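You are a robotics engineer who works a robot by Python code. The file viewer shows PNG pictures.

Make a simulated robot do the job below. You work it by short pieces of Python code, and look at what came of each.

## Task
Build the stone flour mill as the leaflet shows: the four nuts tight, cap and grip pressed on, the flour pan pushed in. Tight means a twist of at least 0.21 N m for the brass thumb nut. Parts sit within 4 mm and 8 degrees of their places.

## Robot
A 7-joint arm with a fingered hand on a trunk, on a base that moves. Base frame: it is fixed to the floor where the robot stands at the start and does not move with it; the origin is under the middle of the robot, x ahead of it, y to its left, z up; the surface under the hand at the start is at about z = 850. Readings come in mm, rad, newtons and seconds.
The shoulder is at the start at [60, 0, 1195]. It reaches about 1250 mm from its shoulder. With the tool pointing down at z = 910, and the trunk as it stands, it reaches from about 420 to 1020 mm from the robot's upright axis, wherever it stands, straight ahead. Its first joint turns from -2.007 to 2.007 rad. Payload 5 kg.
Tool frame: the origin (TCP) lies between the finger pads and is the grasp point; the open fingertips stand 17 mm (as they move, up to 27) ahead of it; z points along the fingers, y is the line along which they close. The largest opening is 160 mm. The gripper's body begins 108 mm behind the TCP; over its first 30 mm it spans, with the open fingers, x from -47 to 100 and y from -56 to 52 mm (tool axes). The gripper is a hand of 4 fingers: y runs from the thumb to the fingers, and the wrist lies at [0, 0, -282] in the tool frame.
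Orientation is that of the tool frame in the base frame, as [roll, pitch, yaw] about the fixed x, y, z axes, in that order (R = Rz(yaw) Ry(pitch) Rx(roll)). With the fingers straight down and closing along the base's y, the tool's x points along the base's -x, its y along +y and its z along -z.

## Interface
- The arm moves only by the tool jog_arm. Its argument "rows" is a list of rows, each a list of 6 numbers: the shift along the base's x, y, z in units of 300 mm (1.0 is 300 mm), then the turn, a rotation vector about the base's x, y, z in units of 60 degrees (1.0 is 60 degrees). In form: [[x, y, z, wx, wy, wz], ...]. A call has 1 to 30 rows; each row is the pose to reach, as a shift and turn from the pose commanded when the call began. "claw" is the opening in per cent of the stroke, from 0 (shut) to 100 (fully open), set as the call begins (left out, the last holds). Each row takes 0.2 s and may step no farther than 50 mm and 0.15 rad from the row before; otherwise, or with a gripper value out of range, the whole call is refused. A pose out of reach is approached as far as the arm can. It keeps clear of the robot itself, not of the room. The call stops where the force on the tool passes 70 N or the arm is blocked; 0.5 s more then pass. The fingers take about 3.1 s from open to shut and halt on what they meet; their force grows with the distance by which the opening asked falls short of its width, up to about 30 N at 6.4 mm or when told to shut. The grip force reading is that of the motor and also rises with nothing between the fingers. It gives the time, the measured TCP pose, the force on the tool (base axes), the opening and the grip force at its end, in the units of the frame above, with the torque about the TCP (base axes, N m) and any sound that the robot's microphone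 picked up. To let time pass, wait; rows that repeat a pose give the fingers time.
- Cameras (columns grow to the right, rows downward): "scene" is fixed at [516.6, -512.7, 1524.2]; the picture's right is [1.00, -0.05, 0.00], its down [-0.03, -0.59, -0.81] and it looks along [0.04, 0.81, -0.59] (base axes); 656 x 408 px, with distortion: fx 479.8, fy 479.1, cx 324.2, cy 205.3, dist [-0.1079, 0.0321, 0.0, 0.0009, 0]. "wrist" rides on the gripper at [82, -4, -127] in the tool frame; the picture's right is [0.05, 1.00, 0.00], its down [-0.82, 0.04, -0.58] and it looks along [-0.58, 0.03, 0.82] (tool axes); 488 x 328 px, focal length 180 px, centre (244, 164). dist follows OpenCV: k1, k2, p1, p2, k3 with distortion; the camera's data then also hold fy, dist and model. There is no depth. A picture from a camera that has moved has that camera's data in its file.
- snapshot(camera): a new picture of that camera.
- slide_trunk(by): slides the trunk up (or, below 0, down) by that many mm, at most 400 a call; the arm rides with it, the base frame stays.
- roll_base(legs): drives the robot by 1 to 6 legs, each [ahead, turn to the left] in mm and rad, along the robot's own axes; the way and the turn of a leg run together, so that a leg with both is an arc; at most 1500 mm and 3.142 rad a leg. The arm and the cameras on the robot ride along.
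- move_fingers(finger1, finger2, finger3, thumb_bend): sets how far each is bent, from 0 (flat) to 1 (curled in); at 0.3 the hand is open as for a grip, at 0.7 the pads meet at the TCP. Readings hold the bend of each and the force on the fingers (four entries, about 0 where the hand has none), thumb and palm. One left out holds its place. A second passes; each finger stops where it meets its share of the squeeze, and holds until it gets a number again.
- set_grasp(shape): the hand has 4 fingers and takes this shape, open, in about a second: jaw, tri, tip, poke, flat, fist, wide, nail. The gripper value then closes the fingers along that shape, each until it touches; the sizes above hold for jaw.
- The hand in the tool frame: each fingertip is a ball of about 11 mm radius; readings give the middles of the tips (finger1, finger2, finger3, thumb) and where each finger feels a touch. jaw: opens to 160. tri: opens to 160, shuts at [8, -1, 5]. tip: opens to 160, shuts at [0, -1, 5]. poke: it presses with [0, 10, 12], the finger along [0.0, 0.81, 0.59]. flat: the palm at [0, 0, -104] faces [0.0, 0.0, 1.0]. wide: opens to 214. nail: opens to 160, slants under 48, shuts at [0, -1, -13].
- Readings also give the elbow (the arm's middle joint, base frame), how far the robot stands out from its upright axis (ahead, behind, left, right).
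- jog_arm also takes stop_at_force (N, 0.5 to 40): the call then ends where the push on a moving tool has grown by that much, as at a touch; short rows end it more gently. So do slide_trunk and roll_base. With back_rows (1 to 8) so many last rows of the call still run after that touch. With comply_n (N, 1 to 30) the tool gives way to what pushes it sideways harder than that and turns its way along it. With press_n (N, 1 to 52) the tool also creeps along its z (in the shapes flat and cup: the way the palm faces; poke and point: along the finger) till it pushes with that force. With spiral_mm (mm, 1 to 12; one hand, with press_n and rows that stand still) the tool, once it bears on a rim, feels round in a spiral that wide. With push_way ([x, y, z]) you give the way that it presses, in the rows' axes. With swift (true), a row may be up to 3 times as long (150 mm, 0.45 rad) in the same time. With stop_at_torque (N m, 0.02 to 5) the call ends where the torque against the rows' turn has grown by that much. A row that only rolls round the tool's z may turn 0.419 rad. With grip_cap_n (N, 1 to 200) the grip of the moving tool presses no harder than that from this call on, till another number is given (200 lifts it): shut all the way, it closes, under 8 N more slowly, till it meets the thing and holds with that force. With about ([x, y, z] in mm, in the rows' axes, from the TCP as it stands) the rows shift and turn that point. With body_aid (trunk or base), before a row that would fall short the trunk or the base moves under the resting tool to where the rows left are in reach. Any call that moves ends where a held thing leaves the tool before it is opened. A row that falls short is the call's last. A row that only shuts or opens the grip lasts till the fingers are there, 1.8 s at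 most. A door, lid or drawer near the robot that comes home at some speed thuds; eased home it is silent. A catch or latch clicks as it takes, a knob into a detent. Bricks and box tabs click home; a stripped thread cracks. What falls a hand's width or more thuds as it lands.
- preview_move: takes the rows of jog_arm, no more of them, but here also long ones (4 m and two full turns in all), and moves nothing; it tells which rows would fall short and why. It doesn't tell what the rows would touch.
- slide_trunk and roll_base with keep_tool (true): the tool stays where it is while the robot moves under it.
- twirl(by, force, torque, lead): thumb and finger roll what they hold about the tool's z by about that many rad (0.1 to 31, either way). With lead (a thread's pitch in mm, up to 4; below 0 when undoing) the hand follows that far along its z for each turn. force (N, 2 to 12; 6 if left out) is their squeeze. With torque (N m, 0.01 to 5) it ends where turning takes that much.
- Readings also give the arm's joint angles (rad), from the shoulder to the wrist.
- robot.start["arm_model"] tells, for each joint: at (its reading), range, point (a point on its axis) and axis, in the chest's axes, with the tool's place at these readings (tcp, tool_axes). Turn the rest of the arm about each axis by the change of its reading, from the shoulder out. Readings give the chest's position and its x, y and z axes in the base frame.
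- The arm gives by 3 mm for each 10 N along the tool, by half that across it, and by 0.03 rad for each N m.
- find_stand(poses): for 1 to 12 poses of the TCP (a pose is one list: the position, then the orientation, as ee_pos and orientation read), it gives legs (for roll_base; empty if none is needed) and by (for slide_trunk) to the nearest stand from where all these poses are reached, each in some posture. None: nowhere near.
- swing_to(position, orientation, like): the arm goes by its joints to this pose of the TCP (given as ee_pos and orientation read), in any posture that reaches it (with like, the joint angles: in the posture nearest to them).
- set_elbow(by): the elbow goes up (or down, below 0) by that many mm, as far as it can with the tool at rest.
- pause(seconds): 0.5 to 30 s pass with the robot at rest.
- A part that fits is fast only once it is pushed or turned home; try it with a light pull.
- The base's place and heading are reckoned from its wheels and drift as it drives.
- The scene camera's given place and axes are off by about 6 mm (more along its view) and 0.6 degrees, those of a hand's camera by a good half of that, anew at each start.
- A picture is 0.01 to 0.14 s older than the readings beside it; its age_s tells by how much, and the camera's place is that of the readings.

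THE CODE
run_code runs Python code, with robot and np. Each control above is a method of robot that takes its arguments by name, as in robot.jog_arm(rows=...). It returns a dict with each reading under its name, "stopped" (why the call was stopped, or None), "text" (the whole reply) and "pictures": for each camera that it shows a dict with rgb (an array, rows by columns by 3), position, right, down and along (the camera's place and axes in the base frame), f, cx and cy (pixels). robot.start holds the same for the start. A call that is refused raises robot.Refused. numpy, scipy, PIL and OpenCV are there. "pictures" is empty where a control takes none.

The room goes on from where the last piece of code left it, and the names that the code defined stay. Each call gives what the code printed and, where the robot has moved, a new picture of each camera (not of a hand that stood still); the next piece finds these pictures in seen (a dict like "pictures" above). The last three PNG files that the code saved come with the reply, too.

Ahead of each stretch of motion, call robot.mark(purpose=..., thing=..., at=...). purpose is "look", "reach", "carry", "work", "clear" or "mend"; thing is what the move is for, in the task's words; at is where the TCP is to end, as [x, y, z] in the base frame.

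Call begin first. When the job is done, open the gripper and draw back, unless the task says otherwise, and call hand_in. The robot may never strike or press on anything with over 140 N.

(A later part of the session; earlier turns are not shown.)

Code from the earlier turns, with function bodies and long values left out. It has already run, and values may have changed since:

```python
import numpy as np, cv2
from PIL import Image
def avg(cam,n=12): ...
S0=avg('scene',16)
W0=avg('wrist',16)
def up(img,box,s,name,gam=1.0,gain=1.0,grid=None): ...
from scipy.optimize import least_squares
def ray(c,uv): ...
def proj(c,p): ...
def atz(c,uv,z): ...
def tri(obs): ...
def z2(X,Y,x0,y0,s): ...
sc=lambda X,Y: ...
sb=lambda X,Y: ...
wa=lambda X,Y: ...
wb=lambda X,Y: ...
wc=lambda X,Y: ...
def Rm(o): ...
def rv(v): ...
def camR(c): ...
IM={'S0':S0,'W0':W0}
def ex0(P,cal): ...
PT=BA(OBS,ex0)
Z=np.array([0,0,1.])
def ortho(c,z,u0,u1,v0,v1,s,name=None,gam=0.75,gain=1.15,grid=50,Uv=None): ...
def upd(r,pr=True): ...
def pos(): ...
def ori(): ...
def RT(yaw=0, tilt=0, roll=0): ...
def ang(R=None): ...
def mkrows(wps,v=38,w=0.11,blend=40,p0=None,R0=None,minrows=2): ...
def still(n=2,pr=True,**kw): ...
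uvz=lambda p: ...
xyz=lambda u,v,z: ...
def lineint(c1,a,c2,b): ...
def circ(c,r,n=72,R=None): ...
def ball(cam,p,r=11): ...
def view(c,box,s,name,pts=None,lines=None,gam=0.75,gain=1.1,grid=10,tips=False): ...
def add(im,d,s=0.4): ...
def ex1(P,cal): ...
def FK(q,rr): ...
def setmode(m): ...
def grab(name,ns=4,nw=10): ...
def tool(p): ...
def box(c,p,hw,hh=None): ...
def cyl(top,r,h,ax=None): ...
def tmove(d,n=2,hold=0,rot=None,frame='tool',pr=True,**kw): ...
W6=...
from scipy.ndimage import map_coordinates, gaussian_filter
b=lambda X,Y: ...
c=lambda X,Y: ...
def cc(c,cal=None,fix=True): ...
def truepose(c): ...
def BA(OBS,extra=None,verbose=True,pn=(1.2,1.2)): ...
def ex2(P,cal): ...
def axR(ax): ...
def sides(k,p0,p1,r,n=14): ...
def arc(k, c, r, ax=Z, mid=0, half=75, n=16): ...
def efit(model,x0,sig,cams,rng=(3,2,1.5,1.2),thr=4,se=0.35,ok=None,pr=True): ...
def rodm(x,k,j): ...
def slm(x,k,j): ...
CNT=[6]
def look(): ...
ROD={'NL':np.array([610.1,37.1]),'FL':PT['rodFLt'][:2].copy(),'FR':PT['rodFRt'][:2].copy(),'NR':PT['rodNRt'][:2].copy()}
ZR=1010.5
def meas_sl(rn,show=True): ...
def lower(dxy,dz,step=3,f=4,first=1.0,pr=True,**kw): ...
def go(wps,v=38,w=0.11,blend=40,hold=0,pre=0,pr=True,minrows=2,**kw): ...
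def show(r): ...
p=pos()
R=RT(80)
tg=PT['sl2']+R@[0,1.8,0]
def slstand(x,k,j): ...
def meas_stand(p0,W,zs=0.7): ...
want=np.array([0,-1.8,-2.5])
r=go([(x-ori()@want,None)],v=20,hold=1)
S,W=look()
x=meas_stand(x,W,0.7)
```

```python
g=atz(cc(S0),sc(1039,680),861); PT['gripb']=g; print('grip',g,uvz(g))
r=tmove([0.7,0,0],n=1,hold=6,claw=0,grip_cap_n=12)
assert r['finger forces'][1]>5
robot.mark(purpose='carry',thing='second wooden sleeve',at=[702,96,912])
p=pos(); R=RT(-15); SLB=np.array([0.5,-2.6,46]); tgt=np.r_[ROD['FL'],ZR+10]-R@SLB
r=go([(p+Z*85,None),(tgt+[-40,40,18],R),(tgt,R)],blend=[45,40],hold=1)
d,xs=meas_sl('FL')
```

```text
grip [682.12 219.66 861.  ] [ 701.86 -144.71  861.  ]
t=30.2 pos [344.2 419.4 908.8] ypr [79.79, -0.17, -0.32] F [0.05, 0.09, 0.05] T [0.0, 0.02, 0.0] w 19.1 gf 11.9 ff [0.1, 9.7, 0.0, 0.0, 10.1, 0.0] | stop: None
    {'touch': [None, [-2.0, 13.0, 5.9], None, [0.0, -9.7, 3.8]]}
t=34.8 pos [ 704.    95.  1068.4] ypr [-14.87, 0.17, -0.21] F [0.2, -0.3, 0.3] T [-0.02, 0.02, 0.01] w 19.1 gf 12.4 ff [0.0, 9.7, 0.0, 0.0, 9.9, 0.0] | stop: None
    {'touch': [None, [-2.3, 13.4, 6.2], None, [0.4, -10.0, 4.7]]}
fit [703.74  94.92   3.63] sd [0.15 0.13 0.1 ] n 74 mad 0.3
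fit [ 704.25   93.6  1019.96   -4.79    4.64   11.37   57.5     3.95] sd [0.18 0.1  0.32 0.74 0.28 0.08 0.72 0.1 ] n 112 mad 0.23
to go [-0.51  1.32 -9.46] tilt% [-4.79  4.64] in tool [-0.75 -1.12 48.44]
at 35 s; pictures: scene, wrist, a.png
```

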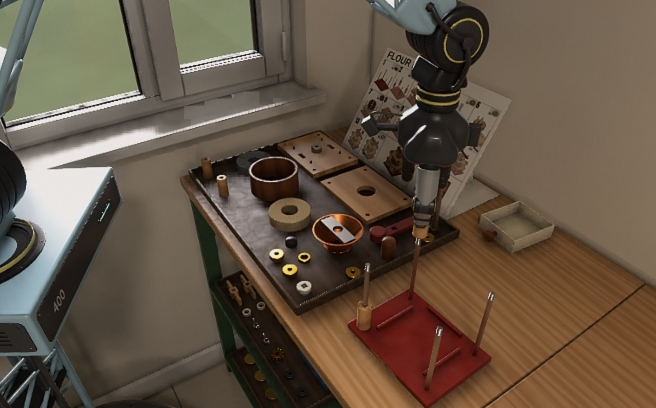

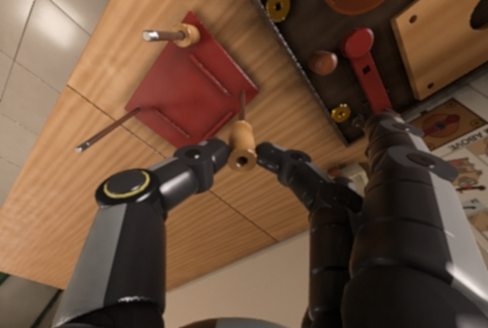

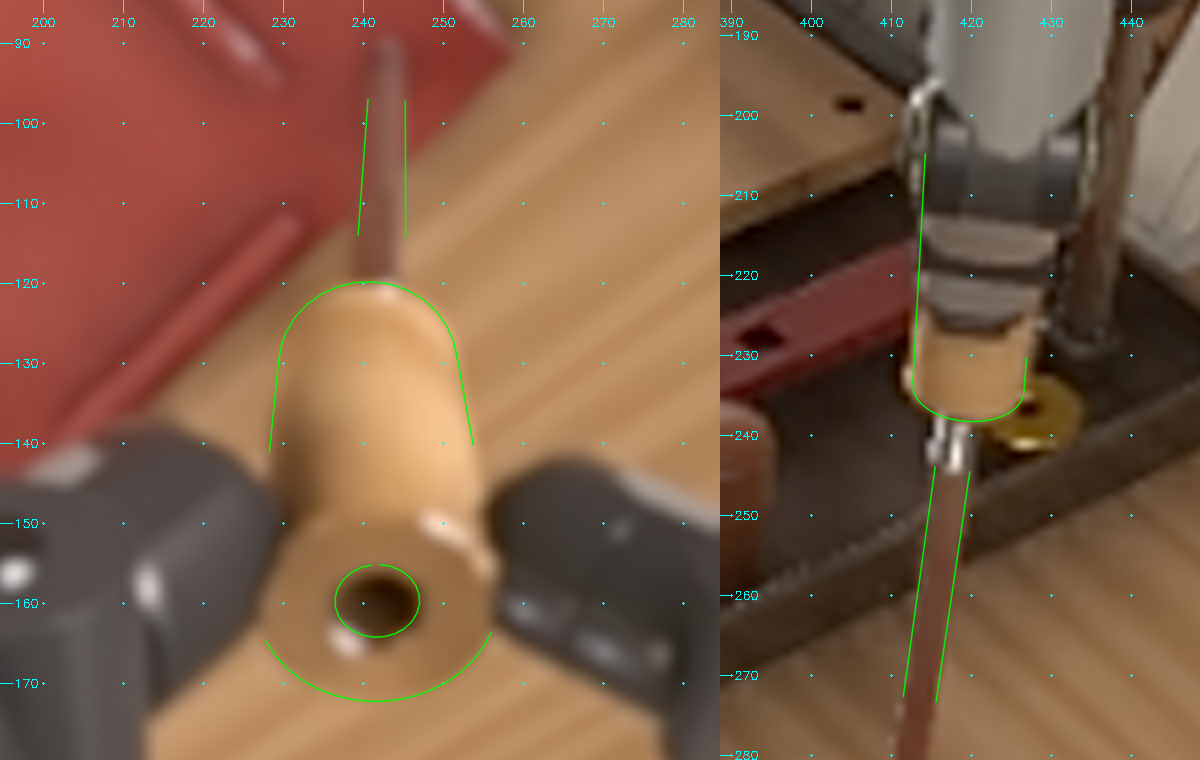

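```python
def findedges(im,k,Ls,R_,thr):
    qs=[np.atleast_2d(proj(k,L)) for L in Ls]
    tg=np.vstack([np.gradient(q,axis=0) for q in qs]); q=np.vstack(qs); tg/=np.linalg.norm(tg,axis=1)[:,None]+1e-9; nr=np.c_[-tg[:,1],tg[:,0]]
    t=np.arange(-R_-0.75,R_+0.76,0.125)
    S=q[:,None]+nr[:,None]*t[None,:,None]
    prof=np.stack([np.mean([map_coordinates(im[...,ch],[S[...,1]+o*tg[:,1:2],S[...,0]+o*tg[:,0:1]],order=1,mode='nearest') for o in(-0.7,0,0.7)],0) for ch in range(3)],-1)
    g=np.linalg.norm(prof[:,12:]-prof[:,:-12],axis=-1)/1.5; tt=t[6:-6]
    i=g.argmax(1); gm=g.max(1); w=np.maximum(g-0.75*gm[:,None],0)*(abs(tt[None]-tt[i][:,None])<1.01); off=(w*tt).sum(1)/(w.sum(1)+1e-9)
    P3=np.vstack(Ls); front=(P3-k['position'])@k['along']>20
    good=front&(gm>thr)&(i>0)&(i<len(tt)-1)&(q[:,0]>3)&(q[:,1]>3)&(q[:,0]<im.shape[1]-4)&(q[:,1]<im.shape[0]-4)
    return q,q+nr*off[:,None],nr,good
def handmask(c,q):
    # dark grey pixels near the edge point = the hand
    im=c['rgb']; m=c.get('_hm')
    if m is None:
        mx=im.max(-1);mn=im.min(-1); sat=(mx-mn)/(mx+8)
        m=((sat<0.2)&(mx<150)).astype(np.uint8); m=cv2.morphologyEx(m,cv2.MORPH_OPEN,np.ones((3,3),np.uint8)); m=cv2.morphologyEx(m,cv2.MORPH_CLOSE,np.ones((7,7),np.uint8)); m=c['_hm']=cv2.dilate(m,np.ones((5,5),np.uint8))
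    qi=np.clip(np.round(q).astype(int),0,[im.shape[1]-1,im.shape[0]-1]); return m[qi[:,1],qi[:,0]]==0
def efit(model,x0,sig,cams,rng=(3,2,1.5,1.2),thr=4,se=0.35,ok=None,pr=True,free=(),pn=(1.0,1.2),xi=None,store=True):
    x0=np.array(x0,float); n=len(x0); sig=np.array(sig,float)
    x0=np.r_[x0,np.zeros(6*len(free))]; sig=np.r_[sig,np.tile([pn[0]]*3+[pn[1]]*3,len(free))]; x=x0.copy()
    if xi is not None: x[:n]=xi
    for a,j in enumerate(free): x[n+6*a:n+6*a+6]=cams[j].get('fix',np.zeros(6))
    k0=[cc(c) for c in cams]
    def K(x,j):
        if j not in free: return k0[j]
        a=list(free).index(j); c=dict(cams[j]); c['fix']=x[n+6*a:n+6*a+6]; return cc(c)
    for R_ in rng:
        D=[]
        for j,c in enumerate(cams):
            k=K(x,j); Ls=model(x[:n],k,j)
            if not Ls: D.append(None); continue
            q,e,nr,good=findedges(c['rgb'],k,Ls,R_,thr)
            if ok: good&=ok(q,j)
            D.append((e,nr,good))
        def f(x):
            r=[]
            for j,d in enumerate(D):
                if d is None: continue
                k=K(x,j); q=np.atleast_2d(proj(k,np.vstack(model(x[:n],k,j)))); r.append((((q-d[0])*d[1]).sum(1)/se)[d[2]])
            r=np.concatenate(r); c_=1.5*max(1,R_/1.5)
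            return np.r_[(x-x0)/sig,np.sign(r)*c_*np.sqrt(np.log1p((r/c_)**2))*0.6]
        s=least_squares(f,x,max_nfev=12); x=s.x
    sd=np.sqrt(np.diag(np.linalg.inv(s.jac.T@s.jac))); res=s.fun[len(x):]*se/0.6
    if store:
        for a,j in enumerate(free): cams[j]['fix']=x[n+6*a:n+6*a+6]
    if pr: print('fit',x[:n],'sd',sd[:n],'n',len(res),'mad',np.median(abs(res)).round(2) if len(res) else None,[ (truepose(cams[j])[0]-cams[j]['tcp']).round(2).tolist() for j in free])
    return x[:n]
def seg(a,b,n=12): return np.array(a,float)+(np.array(b,float)-np.array(a,float))*np.linspace(0,1,n)[:,None]
def BF(b,u,v,z):
    t=np.radians(b[2]); return np.array([b[0]+u*np.cos(t)-v*np.sin(t),b[1]+u*np.sin(t)+v*np.cos(t),z])
SG={'NL':(-1,1),'FL':(1,1),'FR':(1,-1),'NR':(-1,-1)}
def rect(b,hu,hv,z,n=12,e=4): return [seg(BF(b,-hu,-hv+e,z),BF(b,-hu,hv-e,z),n),seg(BF(b,-hu+e,hv,z),BF(b,hu-e,hv,z),n),seg(BF(b,hu,hv-e,z),BF(b,hu,-hv+e,z),n),seg(BF(b,hu-e,-hv,z),BF(b,-hu+e,-hv,z),n)]
def boxsil(k,b,hu,hv,z1,z0,n=12,e=4):
    t=np.radians(b[2]); d=k['position']-BF(b,0,0,0); du=d@[np.cos(t),np.sin(t),0]; dv=d@[-np.sin(t),np.cos(t),0]
    T,B=rect(b,hu,hv,z1,n,e),rect(b,hu,hv,z0,n,e)
    vis=[du<-hu,dv>hv,du>hu,dv<-hv]
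    return [B[i] if vis[i] else T[i] for i in range(4)]
def basem(x,k,j):
    L=[]
    for su,sv in SG.values(): L+=sides(k,BF(x,su*x[3],sv*x[4],920),BF(x,su*x[3],sv*x[4],992),x[5],12)
    return L+boxsil(k,x,x[6],x[7],x[8],x[8]-x[9])
S8,W8=IM['S8'],IM['W8']; S,W=IM['S%d'%CNT[0]],IM['W%d'%CNT[0]]; print(CNT)
cams=[S0,W0,W6,IM['W7'],W8,W]
c0=np.mean([ROD[k] for k in ROD],0)
BASE=efit(basem,[*c0,31.8,54.5,77.8,4.1,73,98,864,10],[3,3,2,2,2,0.3,4,4,2,3],cams,free=(3,4,5),ok=lambda q,j:handmask(cams[j],q))
for n,(su,sv) in SG.items(): print(n,BF(BASE,su*BASE[3],sv*BASE[4],0)[:2],ROD[n])
view(W,(60,0,300,190),5,'a.png',None,basem(BASE,cc(W),0)); view(S0,(340,225,510,408),6,'b.png',None,basem(BASE,cc(S0),0)); view(W8,(0,80,340,328),4,'c.png',None,basem(BASE,cc(W8),0));
```

```text
[11]
fit [698.07  -0.39  31.83  54.57  77.9    3.83  74.66  99.99 864.19   8.27] sd [0.09 0.11 0.05 0.1  0.09 0.04 0.18 0.18 0.36 0.71] n 585 mad 0.19 [[-0.33, 0.39, -0.01], [-0.62, 1.08, -0.49], [-1.19, 1.03, 0.16]]
NL [610.63  37.02] [610.1  37.1]
FL [703.36  94.58] [702.01  94.18]
FR [785.52 -37.8 ] [784.36 -37.5 ]
NR [692.79 -95.36] [692.3  -94.84]
at 35 s; pictures: a.png, b.png, c.png
```

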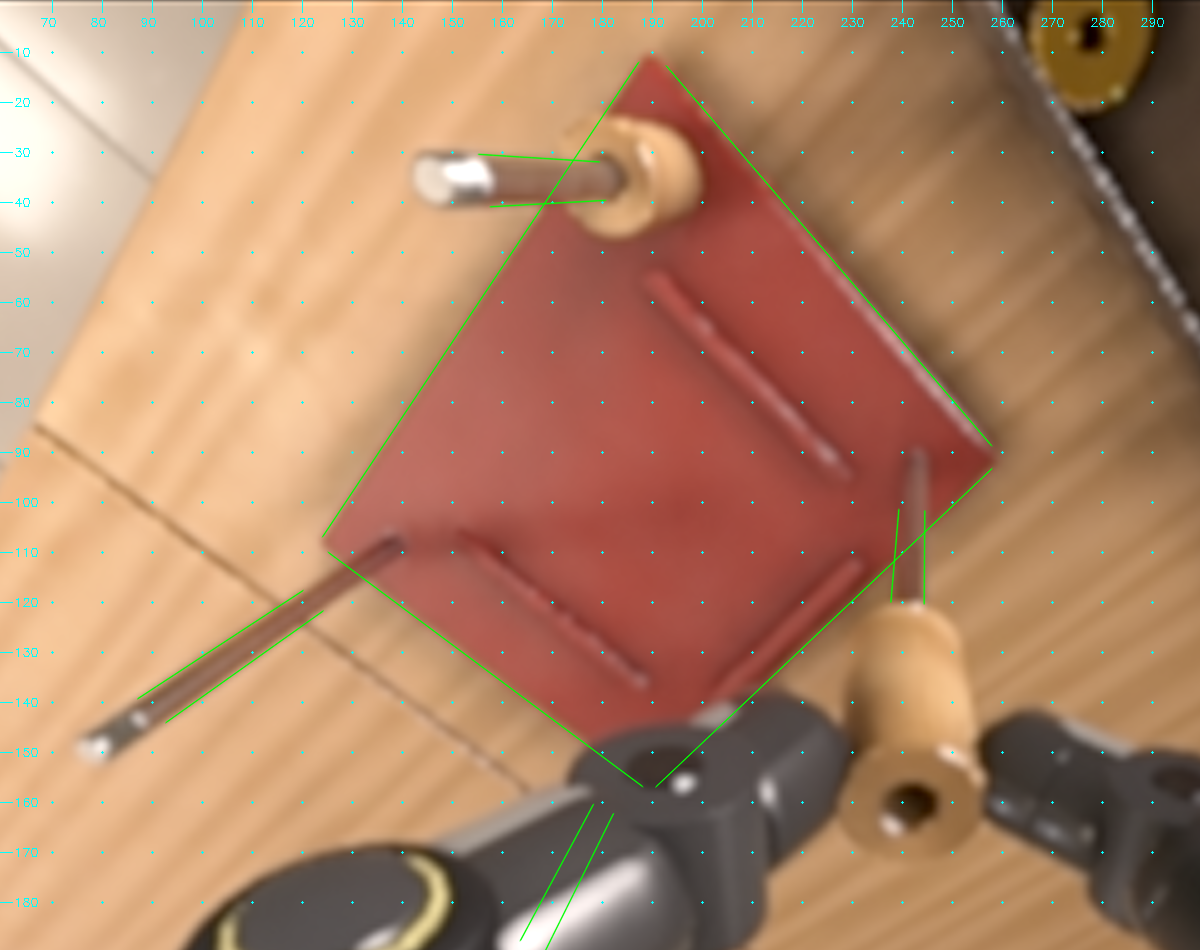

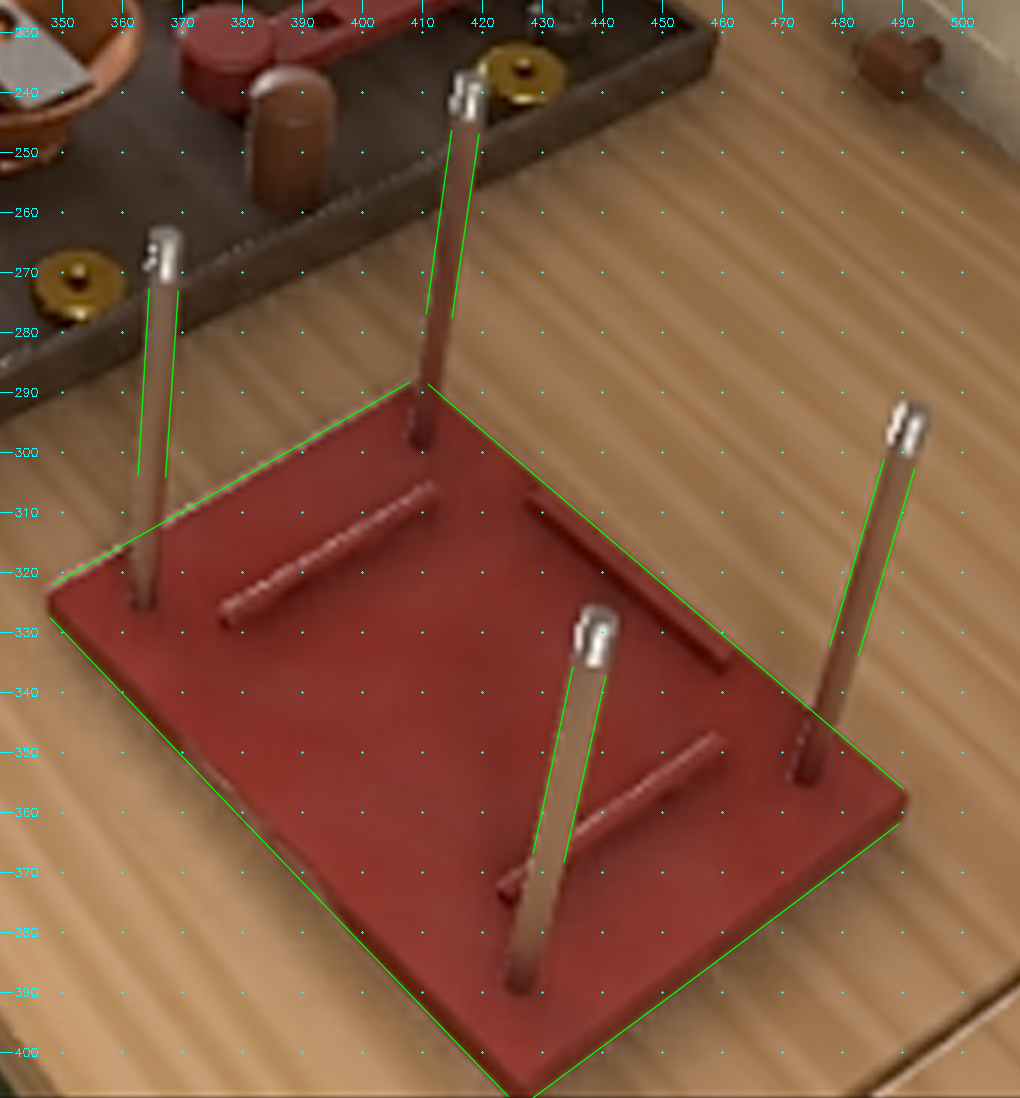

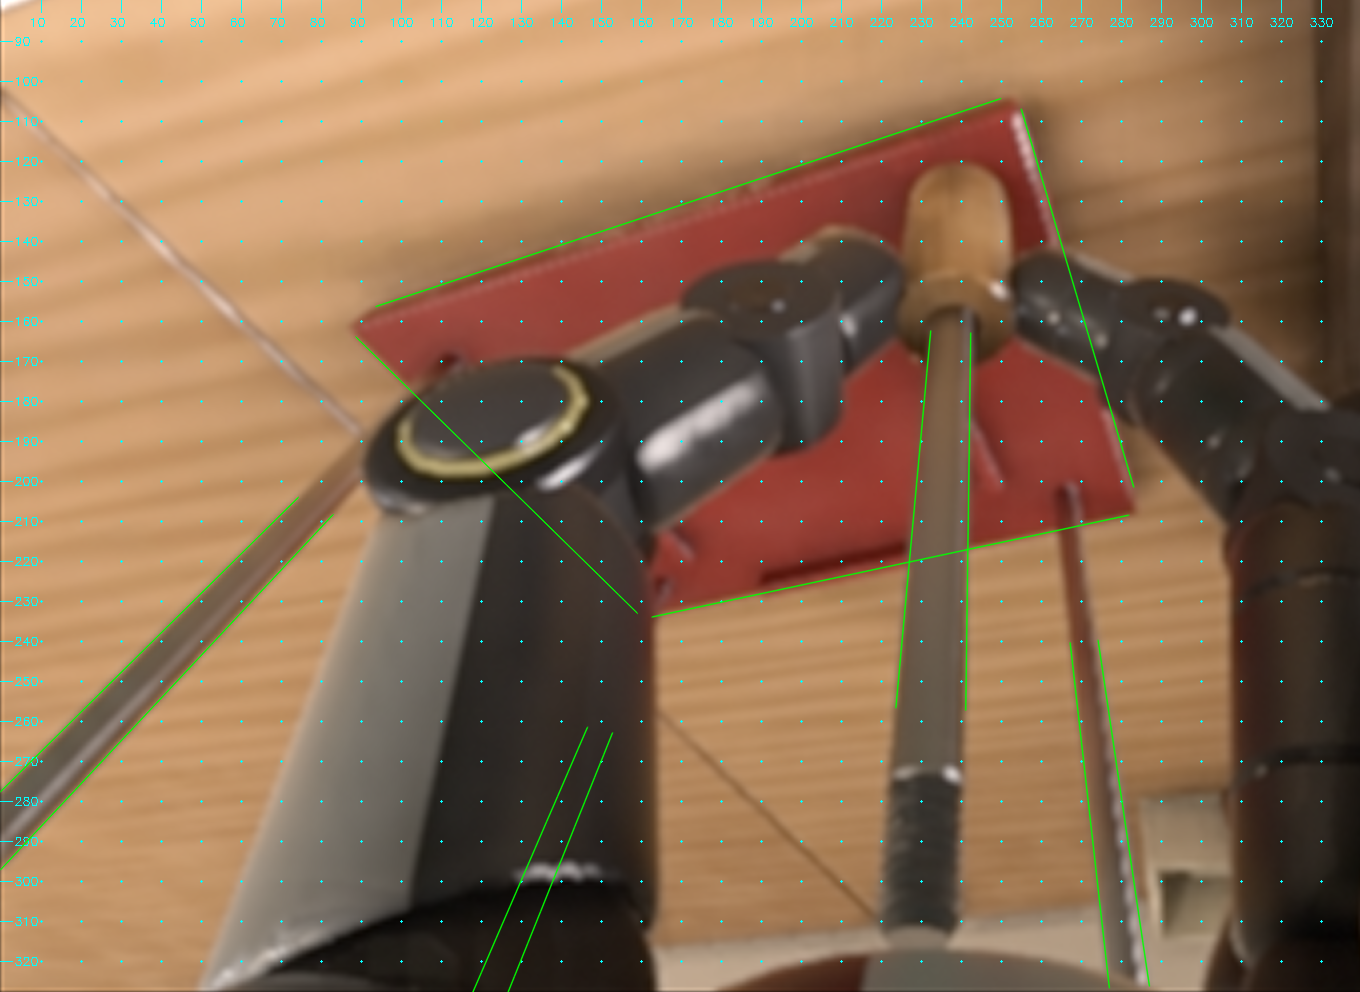

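```python
for n,(su,sv) in SG.items(): ROD[n]=BF(BASE,su*BASE[3],sv*BASE[4],0)[:2]
def fixcam(W,model=None,pr=True):
    m=model or (lambda x,k,j: basem(BASE,k,j))
    efit(m,[0.],[1.],[W],free=(0,),ok=lambda q,j:handmask(W,q),pr=pr)
def slm(x,k,j):
    ax=np.array([x[3],x[4],100.]);ax/=np.linalg.norm(ax); b=x[:3]; t=b+ax*50; r=12.05
    if j==0: return sides(k,b+ax*2,b+ax*28,r)+[arc(k,b+ax*0.5,r,ax,0,85),arc(k,t-ax*0.5,r,ax,180,70),arc(k,t,4.2,ax,180,175,24)]
    return sides(k,b+ax*1,b+ax*8,r,6)+[arc(k,b+ax*0.5,r,ax,0,85)]
def meas_sl(rn,new=True):
    S,W=look() if new else (IM['S%d'%CNT[0]],IM['W%d'%CNT[0]])
    fixcam(W); tp,tR=truepose(W)
    b=tp+tR@SLB
    xs=efit(slm,[*b,0,0],[2.5,2.5,2,3,3],[W,S])
    d=np.r_[ROD[rn]-xs[:2],ZR-xs[2]]
    print('to go',d,'tilt%',xs[3:5],'in tool',tR.T@(xs[:3]-tp))
    o1=view(W,(195,85,285,180),8,None,None,slm(xs,cc(W),0)+basem(BASE,cc(W),1)); o2=view(S,box(S,xs[:3],30,47.5),8,None,None,slm(xs,cc(S),1)+basem(BASE,cc(S),0))
    Image.fromarray(np.hstack([o1,o2[:760]])).save('a.png')
    return d,xs
d,xs=meas_sl('FL',False)
```

```text
fit [0.] sd [1.] n 97 mad 0.16 [[-1.19, 1.01, 0.15]]
fit [ 703.5    94.21 1019.89    5.42    3.63] sd [0.2  0.16 0.36 0.65 0.5 ] n 108 mad 0.2 []
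to go [-0.14  0.36 -9.39] tilt% [5.42 3.63] in tool [-1.29 -1.4  48.66]
at 35 s; pictures: a.png
```

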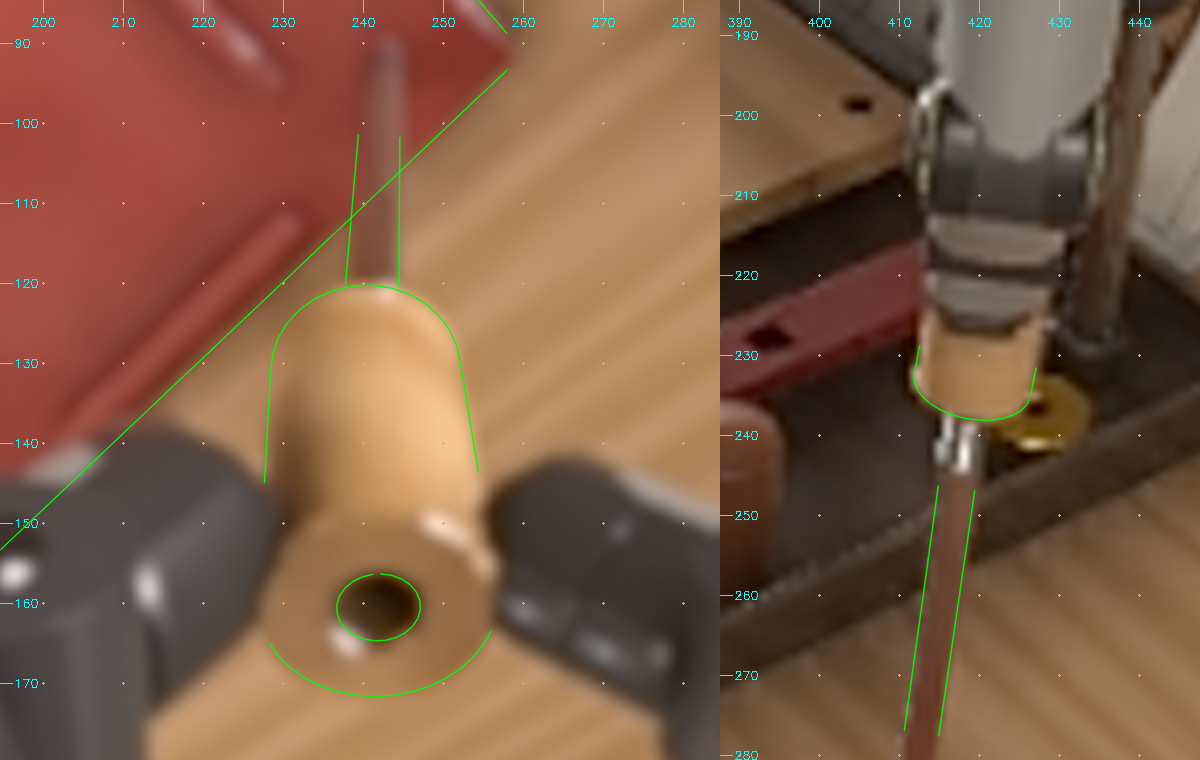

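```python
def right_sl(d,xs,above=4):
    global SLB
    yt=ori()[:,1]; ty=(xs[3]*yt[0]+xs[4]*yt[1])/100
    D=rv(np.cross(yt,Z)*ty*0.9) if abs(ty)>0.012 else np.eye(3)
    tp,tR=truepose(IM['W%d'%CNT[0]]); SLB=tR.T@(xs[:3]-tp)
    off=xs[:3]-tp
    return go([(pos()+off-D@off+d+Z*above,D@ori())],v=10,hold=1)
r=right_sl(d,xs); d,xs=meas_sl('FL')
```

```text
t=35.9 pos [ 702.    93.6 1063.4] ypr [-14.93, 0.0, 2.67] F [0.1, -0.6, -0.2] T [0.01, 0.0, 0.03] w 19.1 gf 11.8 ff [0.0, 9.5, 0.0, 0.1, 9.9, 0.0] | stop: None
    {'touch': [None, [-1.3, 12.8, 5.9], None, [0.5, -9.6, 3.4]]}
fit [0.] sd [1.] n 103 mad 0.17 [[0.29, 0.32, 0.41]]
fit [ 703.76   95.15 1014.59    4.05   -1.34] sd [0.22 0.16 0.39 0.69 0.5 ] n 107 mad 0.22 []
to go [-0.4  -0.57 -4.09] tilt% [ 4.05 -1.34] in tool [-1.09 -0.72 49.24]
at 36 s; pictures: scene, wrist, a.png
```

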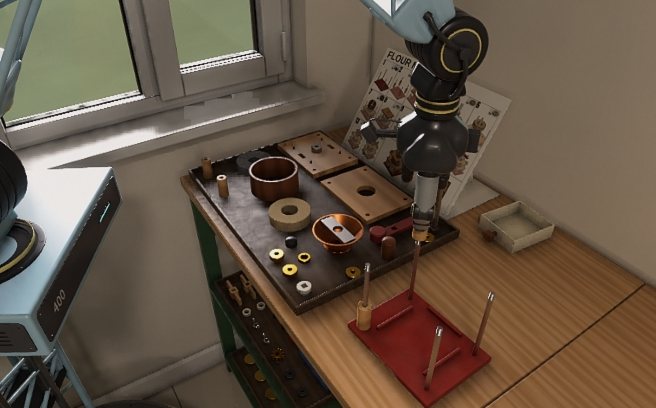

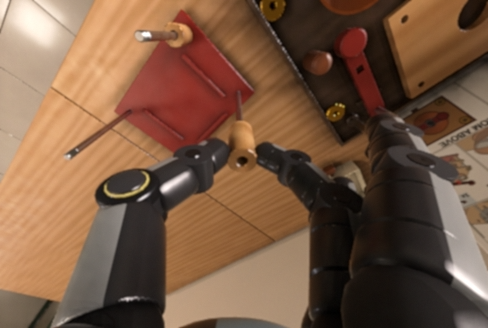

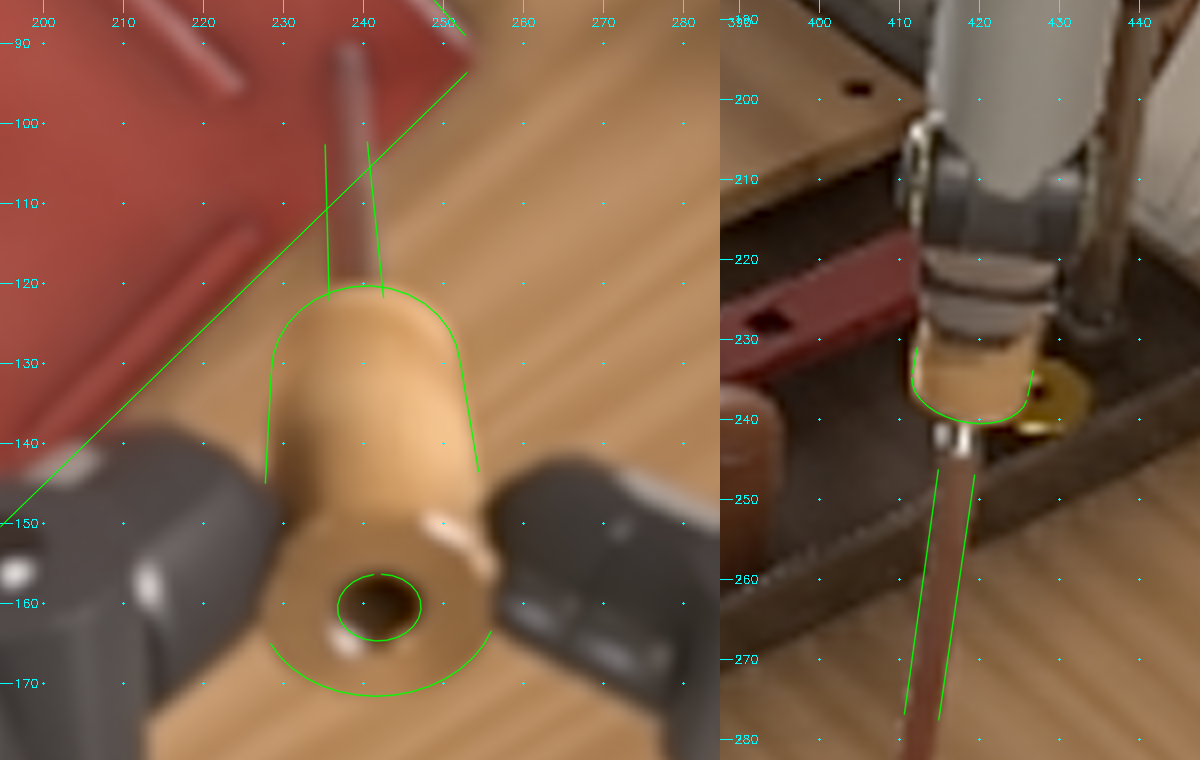

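```python
def slide(dxy,dz,slow=14,f=4,step=10,sstep=3,pr=True,**kw):
    zs=list(np.arange(1,min(slow,dz),sstep)); n=max(1,int(np.ceil((dz-zs[-1])/step))); zs+=list(zs[-1]+(dz-zs[-1])*(np.arange(n)+1)/n)
    return upd(robot.jog_arm(rows=[[dxy[0]/300,dxy[1]/300,-z/300,0,0,0] for z in zs],stop_at_force=f,**kw),pr)
r=slide(d[:2],pos()[2]-915.5,f=5)
```

```text
t=42.6 pos [702.4  94.8 914.2] ypr [-14.93, 0.0, 2.67] F [-1.7, 0.4, -0.5] T [-0.04, 0.02, 0.01] w 19.8 gf 12.0 ff [0.0, 10.7, 0.0, 0.1, 11.2, 0.1] | stop: None
    {'touch': [None, [-1.3, 12.4, 5.4], None, [0.5, -10.1, 3.6]]}
at 43 s; pictures: scene, wrist
```

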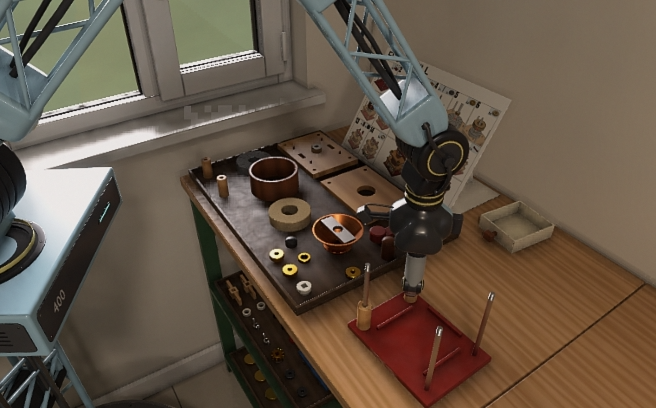

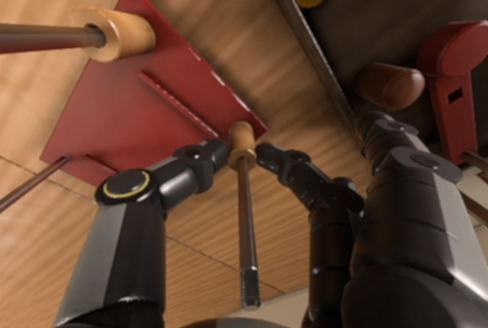

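```python
S,W=look(); WG1=W
robot.mark(purpose='clear',thing='second wooden sleeve',at=[702,95,1060])
p=pos(); r=still(2,claw=28,pr=False)
robot.mark(purpose='reach',thing='third wooden sleeve',at=[319,464,909])
R=RT(85); tg=PT['sl3']+[-1.5,0,0]+R@[0,1.8,0]
r=go([([p[0],p[1],1065],None),([tg[0]+30,tg[1]-35,1010],R),([tg[0],tg[1],940],R)],blend=[30,40],hold=1)
S,W=look(); x=meas_stand(PT['sl3'],W)
```

```text
t=49.5 pos [315.6 462.8 940.9] ypr [85.06, 0.34, 0.26] F [-0.8, 0.0, -0.4] T [0.01, -0.01, -0.03] w 45.2 gf 0.0 ff [0.1, 0.0, 0.1, 0.1, 0.0, 0.1] | stop: None
fit [318.61 465.08 912.39] sd [0.1  0.37 0.61] n 68 mad 0.14 []
in tool [-2.7  -2.94 28.48]
at 50 s; pictures: scene, wrist, a.png
```

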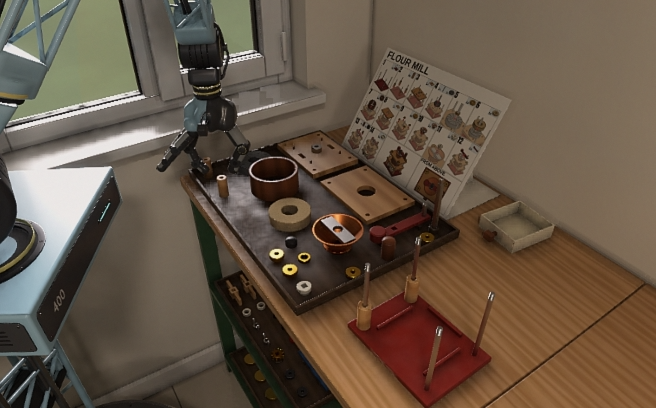

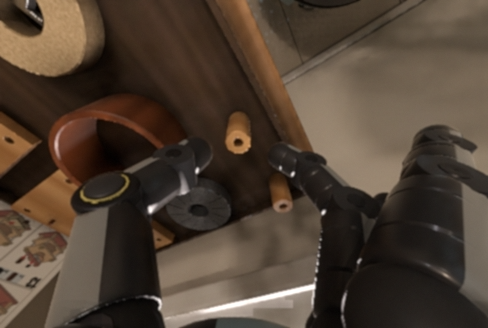

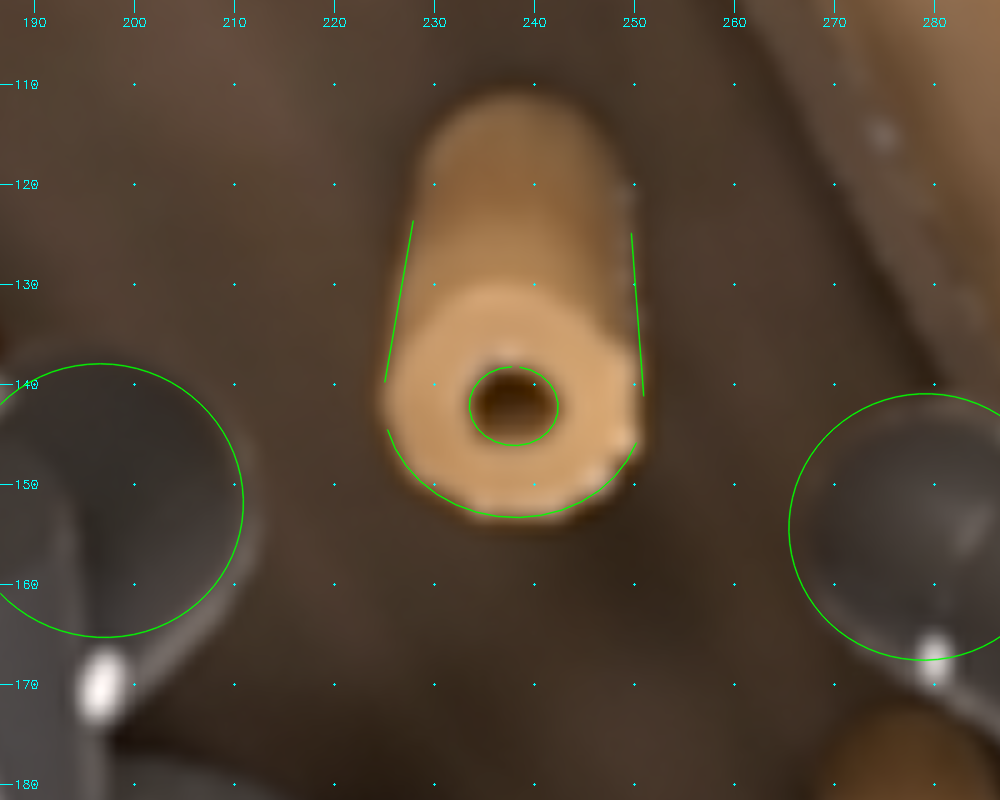

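```python
for wp in [(200,311),(312,287.5)]:
    print(wp,[lineint(S0,s,W,wp) for s in [(200,123.5)]])
WS3=W
want=np.array([0,-1.5,-3.0])
r=go([(x-ori()@want,None)],v=20,hold=1)
S,W=look(); x=meas_stand(x,W,0.7)
view(WS3,(150,170,330,328),6,'b.png',PT);
```

```text
(200, 311) [array([537.79, 447.66, 962.96])]
(312, 287.5) [array([531.94, 427.9 , 972.63])]
t=50.8 pos [319.  466.  908.4] ypr [84.95, 0.23, 0.38] F [-0.3, 0.6, -0.3] T [-0.01, 0.0, 0.0] w 45.2 gf 0.0 ff [0.0, 0.0, 0.1, 0.0, 0.0, 0.0] | stop: None
fit [319.9  465.59 911.7 ] sd [0.09 0.4  0.55] n 65 mad 0.18 []
in tool [ 0.35 -0.91 -3.31]
at 51 s; pictures: scene, wrist, a.png, b.png
```

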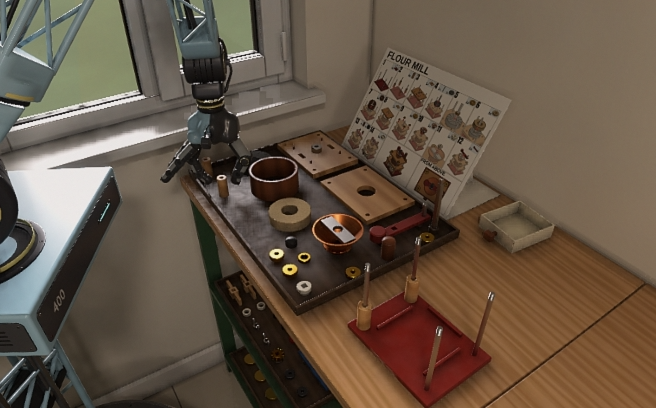

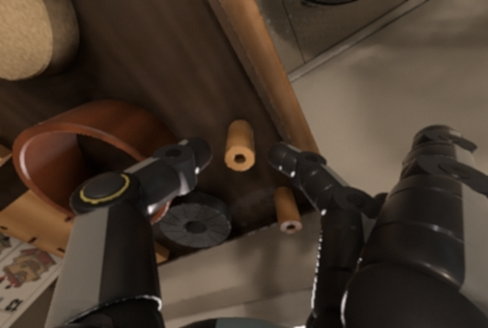

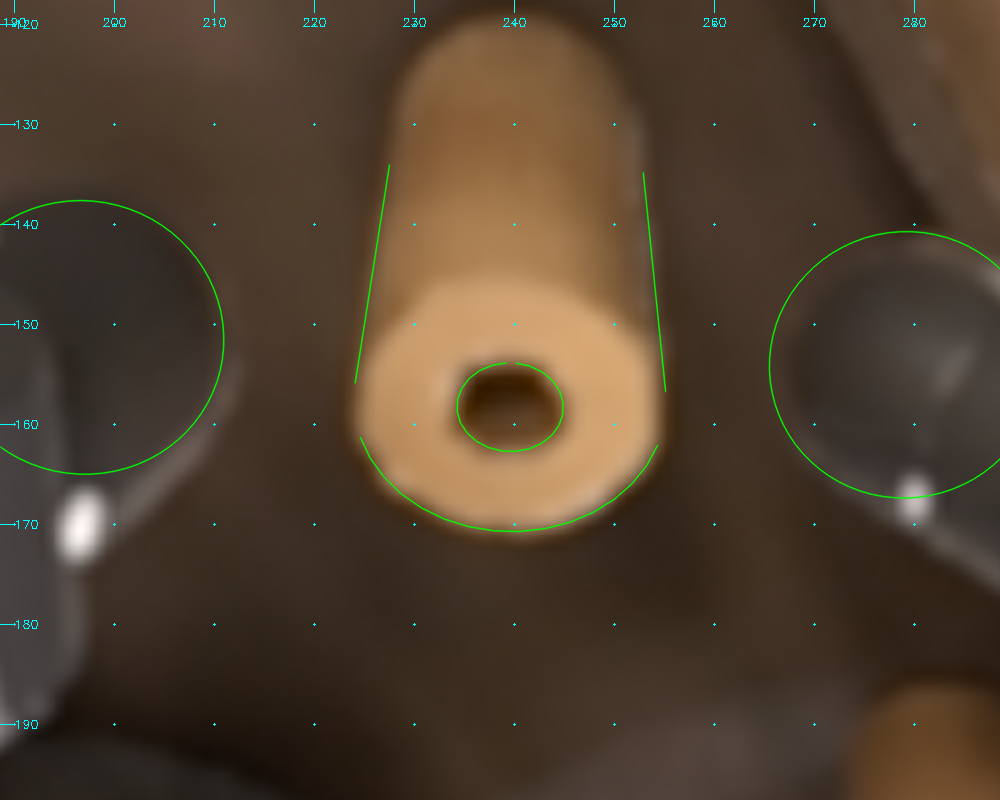

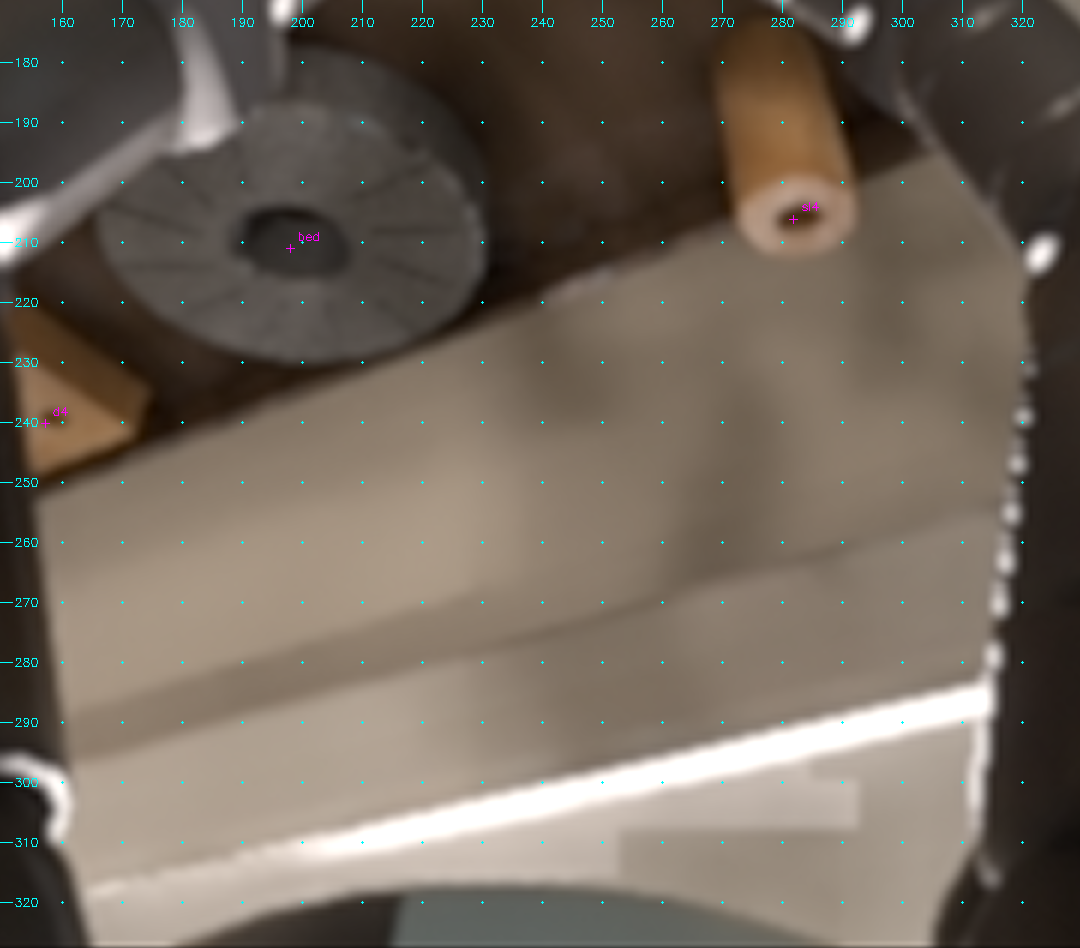

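```python
print('sill top',lineint(WS3,(250,300),W0,(423,50)),lineint(WS3,(250,300),W0,(440,20)),'bottom',lineint(WS3,(250,271),W0,(400,50)))
r=still(7,claw=0,grip_cap_n=12)
assert r['finger forces'][1]>5
robot.mark(purpose='carry',thing='third wooden sleeve',at=[785,-37,914])
p=pos(); R=RT(0,0,-1.2); SLB=np.array([0,-1.8,47]); tgt=np.r_[ROD['FR'],ZR+9]-R@SLB
r=go([(p+Z*85,None),([600,170,1095],RT(25)),(tgt+[-25,25,16],R),(tgt,R)],blend=[45,100,30],hold=1)
d,xs=meas_sl('FR')
```

```text
sill top [563.85 364.95 993.95] [573.87 382.71 987.45] bottom [559.25 358.44 970.9 ]
t=53.6 pos [319.1 466.  908.5] ypr [85.06, 0.23, 0.26] F [0.07, -0.11, 0.06] T [-0.01, 0.04, 0.01] w 19.9 gf 12.0 ff [0.0, 9.7, 0.0, 0.1, 9.6, 0.1] | stop: None
    {'touch': [None, [-1.0, 10.4, 5.3], None, [1.1, -12.7, 3.9]]}
t=58.6 pos [ 784.8  -36.6 1065.7] ypr [-0.15, -0.06, 0.95] F [-0.2, 0.6, -0.4] T [-0.01, 0.01, 0.01] w 19.9 gf 11.6 ff [0.0, 9.3, 0.0, 0.0, 9.5, 0.0] | stop: None
    {'touch': [None, [-0.6, 9.8, 6.2], None, [1.2, -12.6, 3.7]]}
fit [0.] sd [1.] n 92 mad 0.37 [[-0.3, -0.68, 0.0]]
fit [ 786.27  -38.97 1015.97    1.      1.02] sd [0.26 0.21 0.48 0.75 0.54] n 96 mad 0.23 []
to go [-0.75  1.17 -5.47] tilt% [1.   1.02] in tool [-1.72 -2.51 49.7 ]
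at 59 s; pictures: scene, wrist, a.png
```

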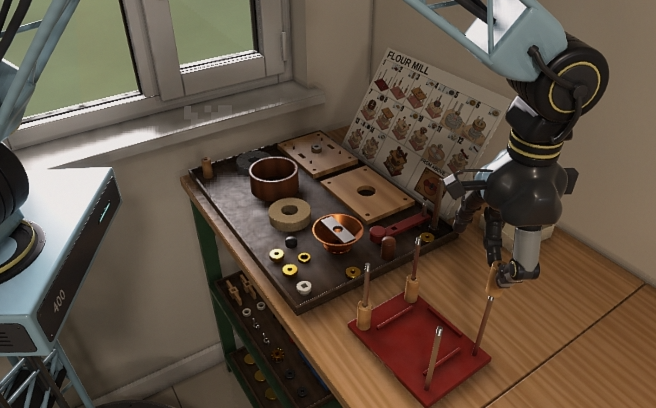

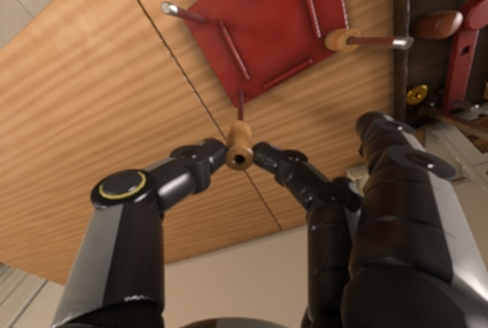

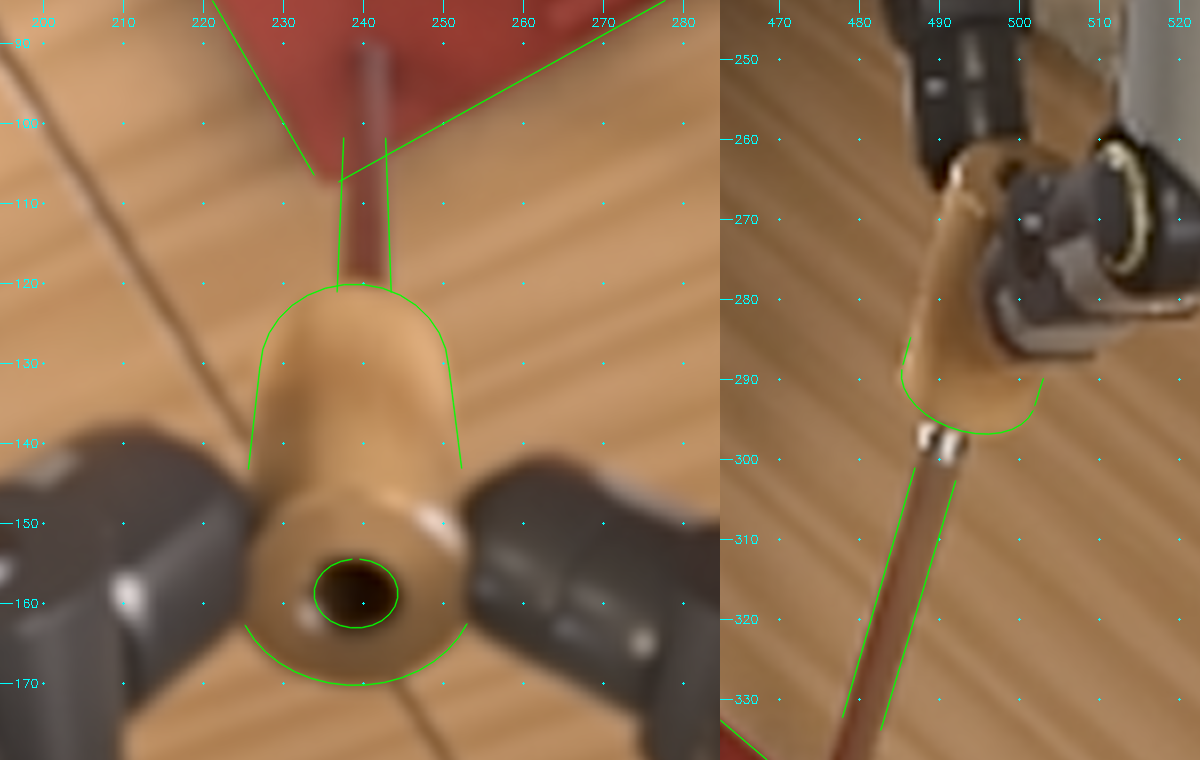

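```python
r=slide(d[:2],pos()[2]-915.5,f=5)
```

```text
t=65.4 pos [785.3 -35.5 917.2] ypr [-0.03, -0.34, 0.89] F [3.8, -1.0, 1.3] T [-0.02, 0.0, 0.02] w 19.9 gf 12.4 ff [0.0, 9.8, 0.1, 0.1, 10.4, 0.0] | stop: None
    {'touch': [None, [-0.3, 10.1, 6.3], None, [1.3, -12.1, 3.4]]}
at 65 s; pictures: scene, wrist
```

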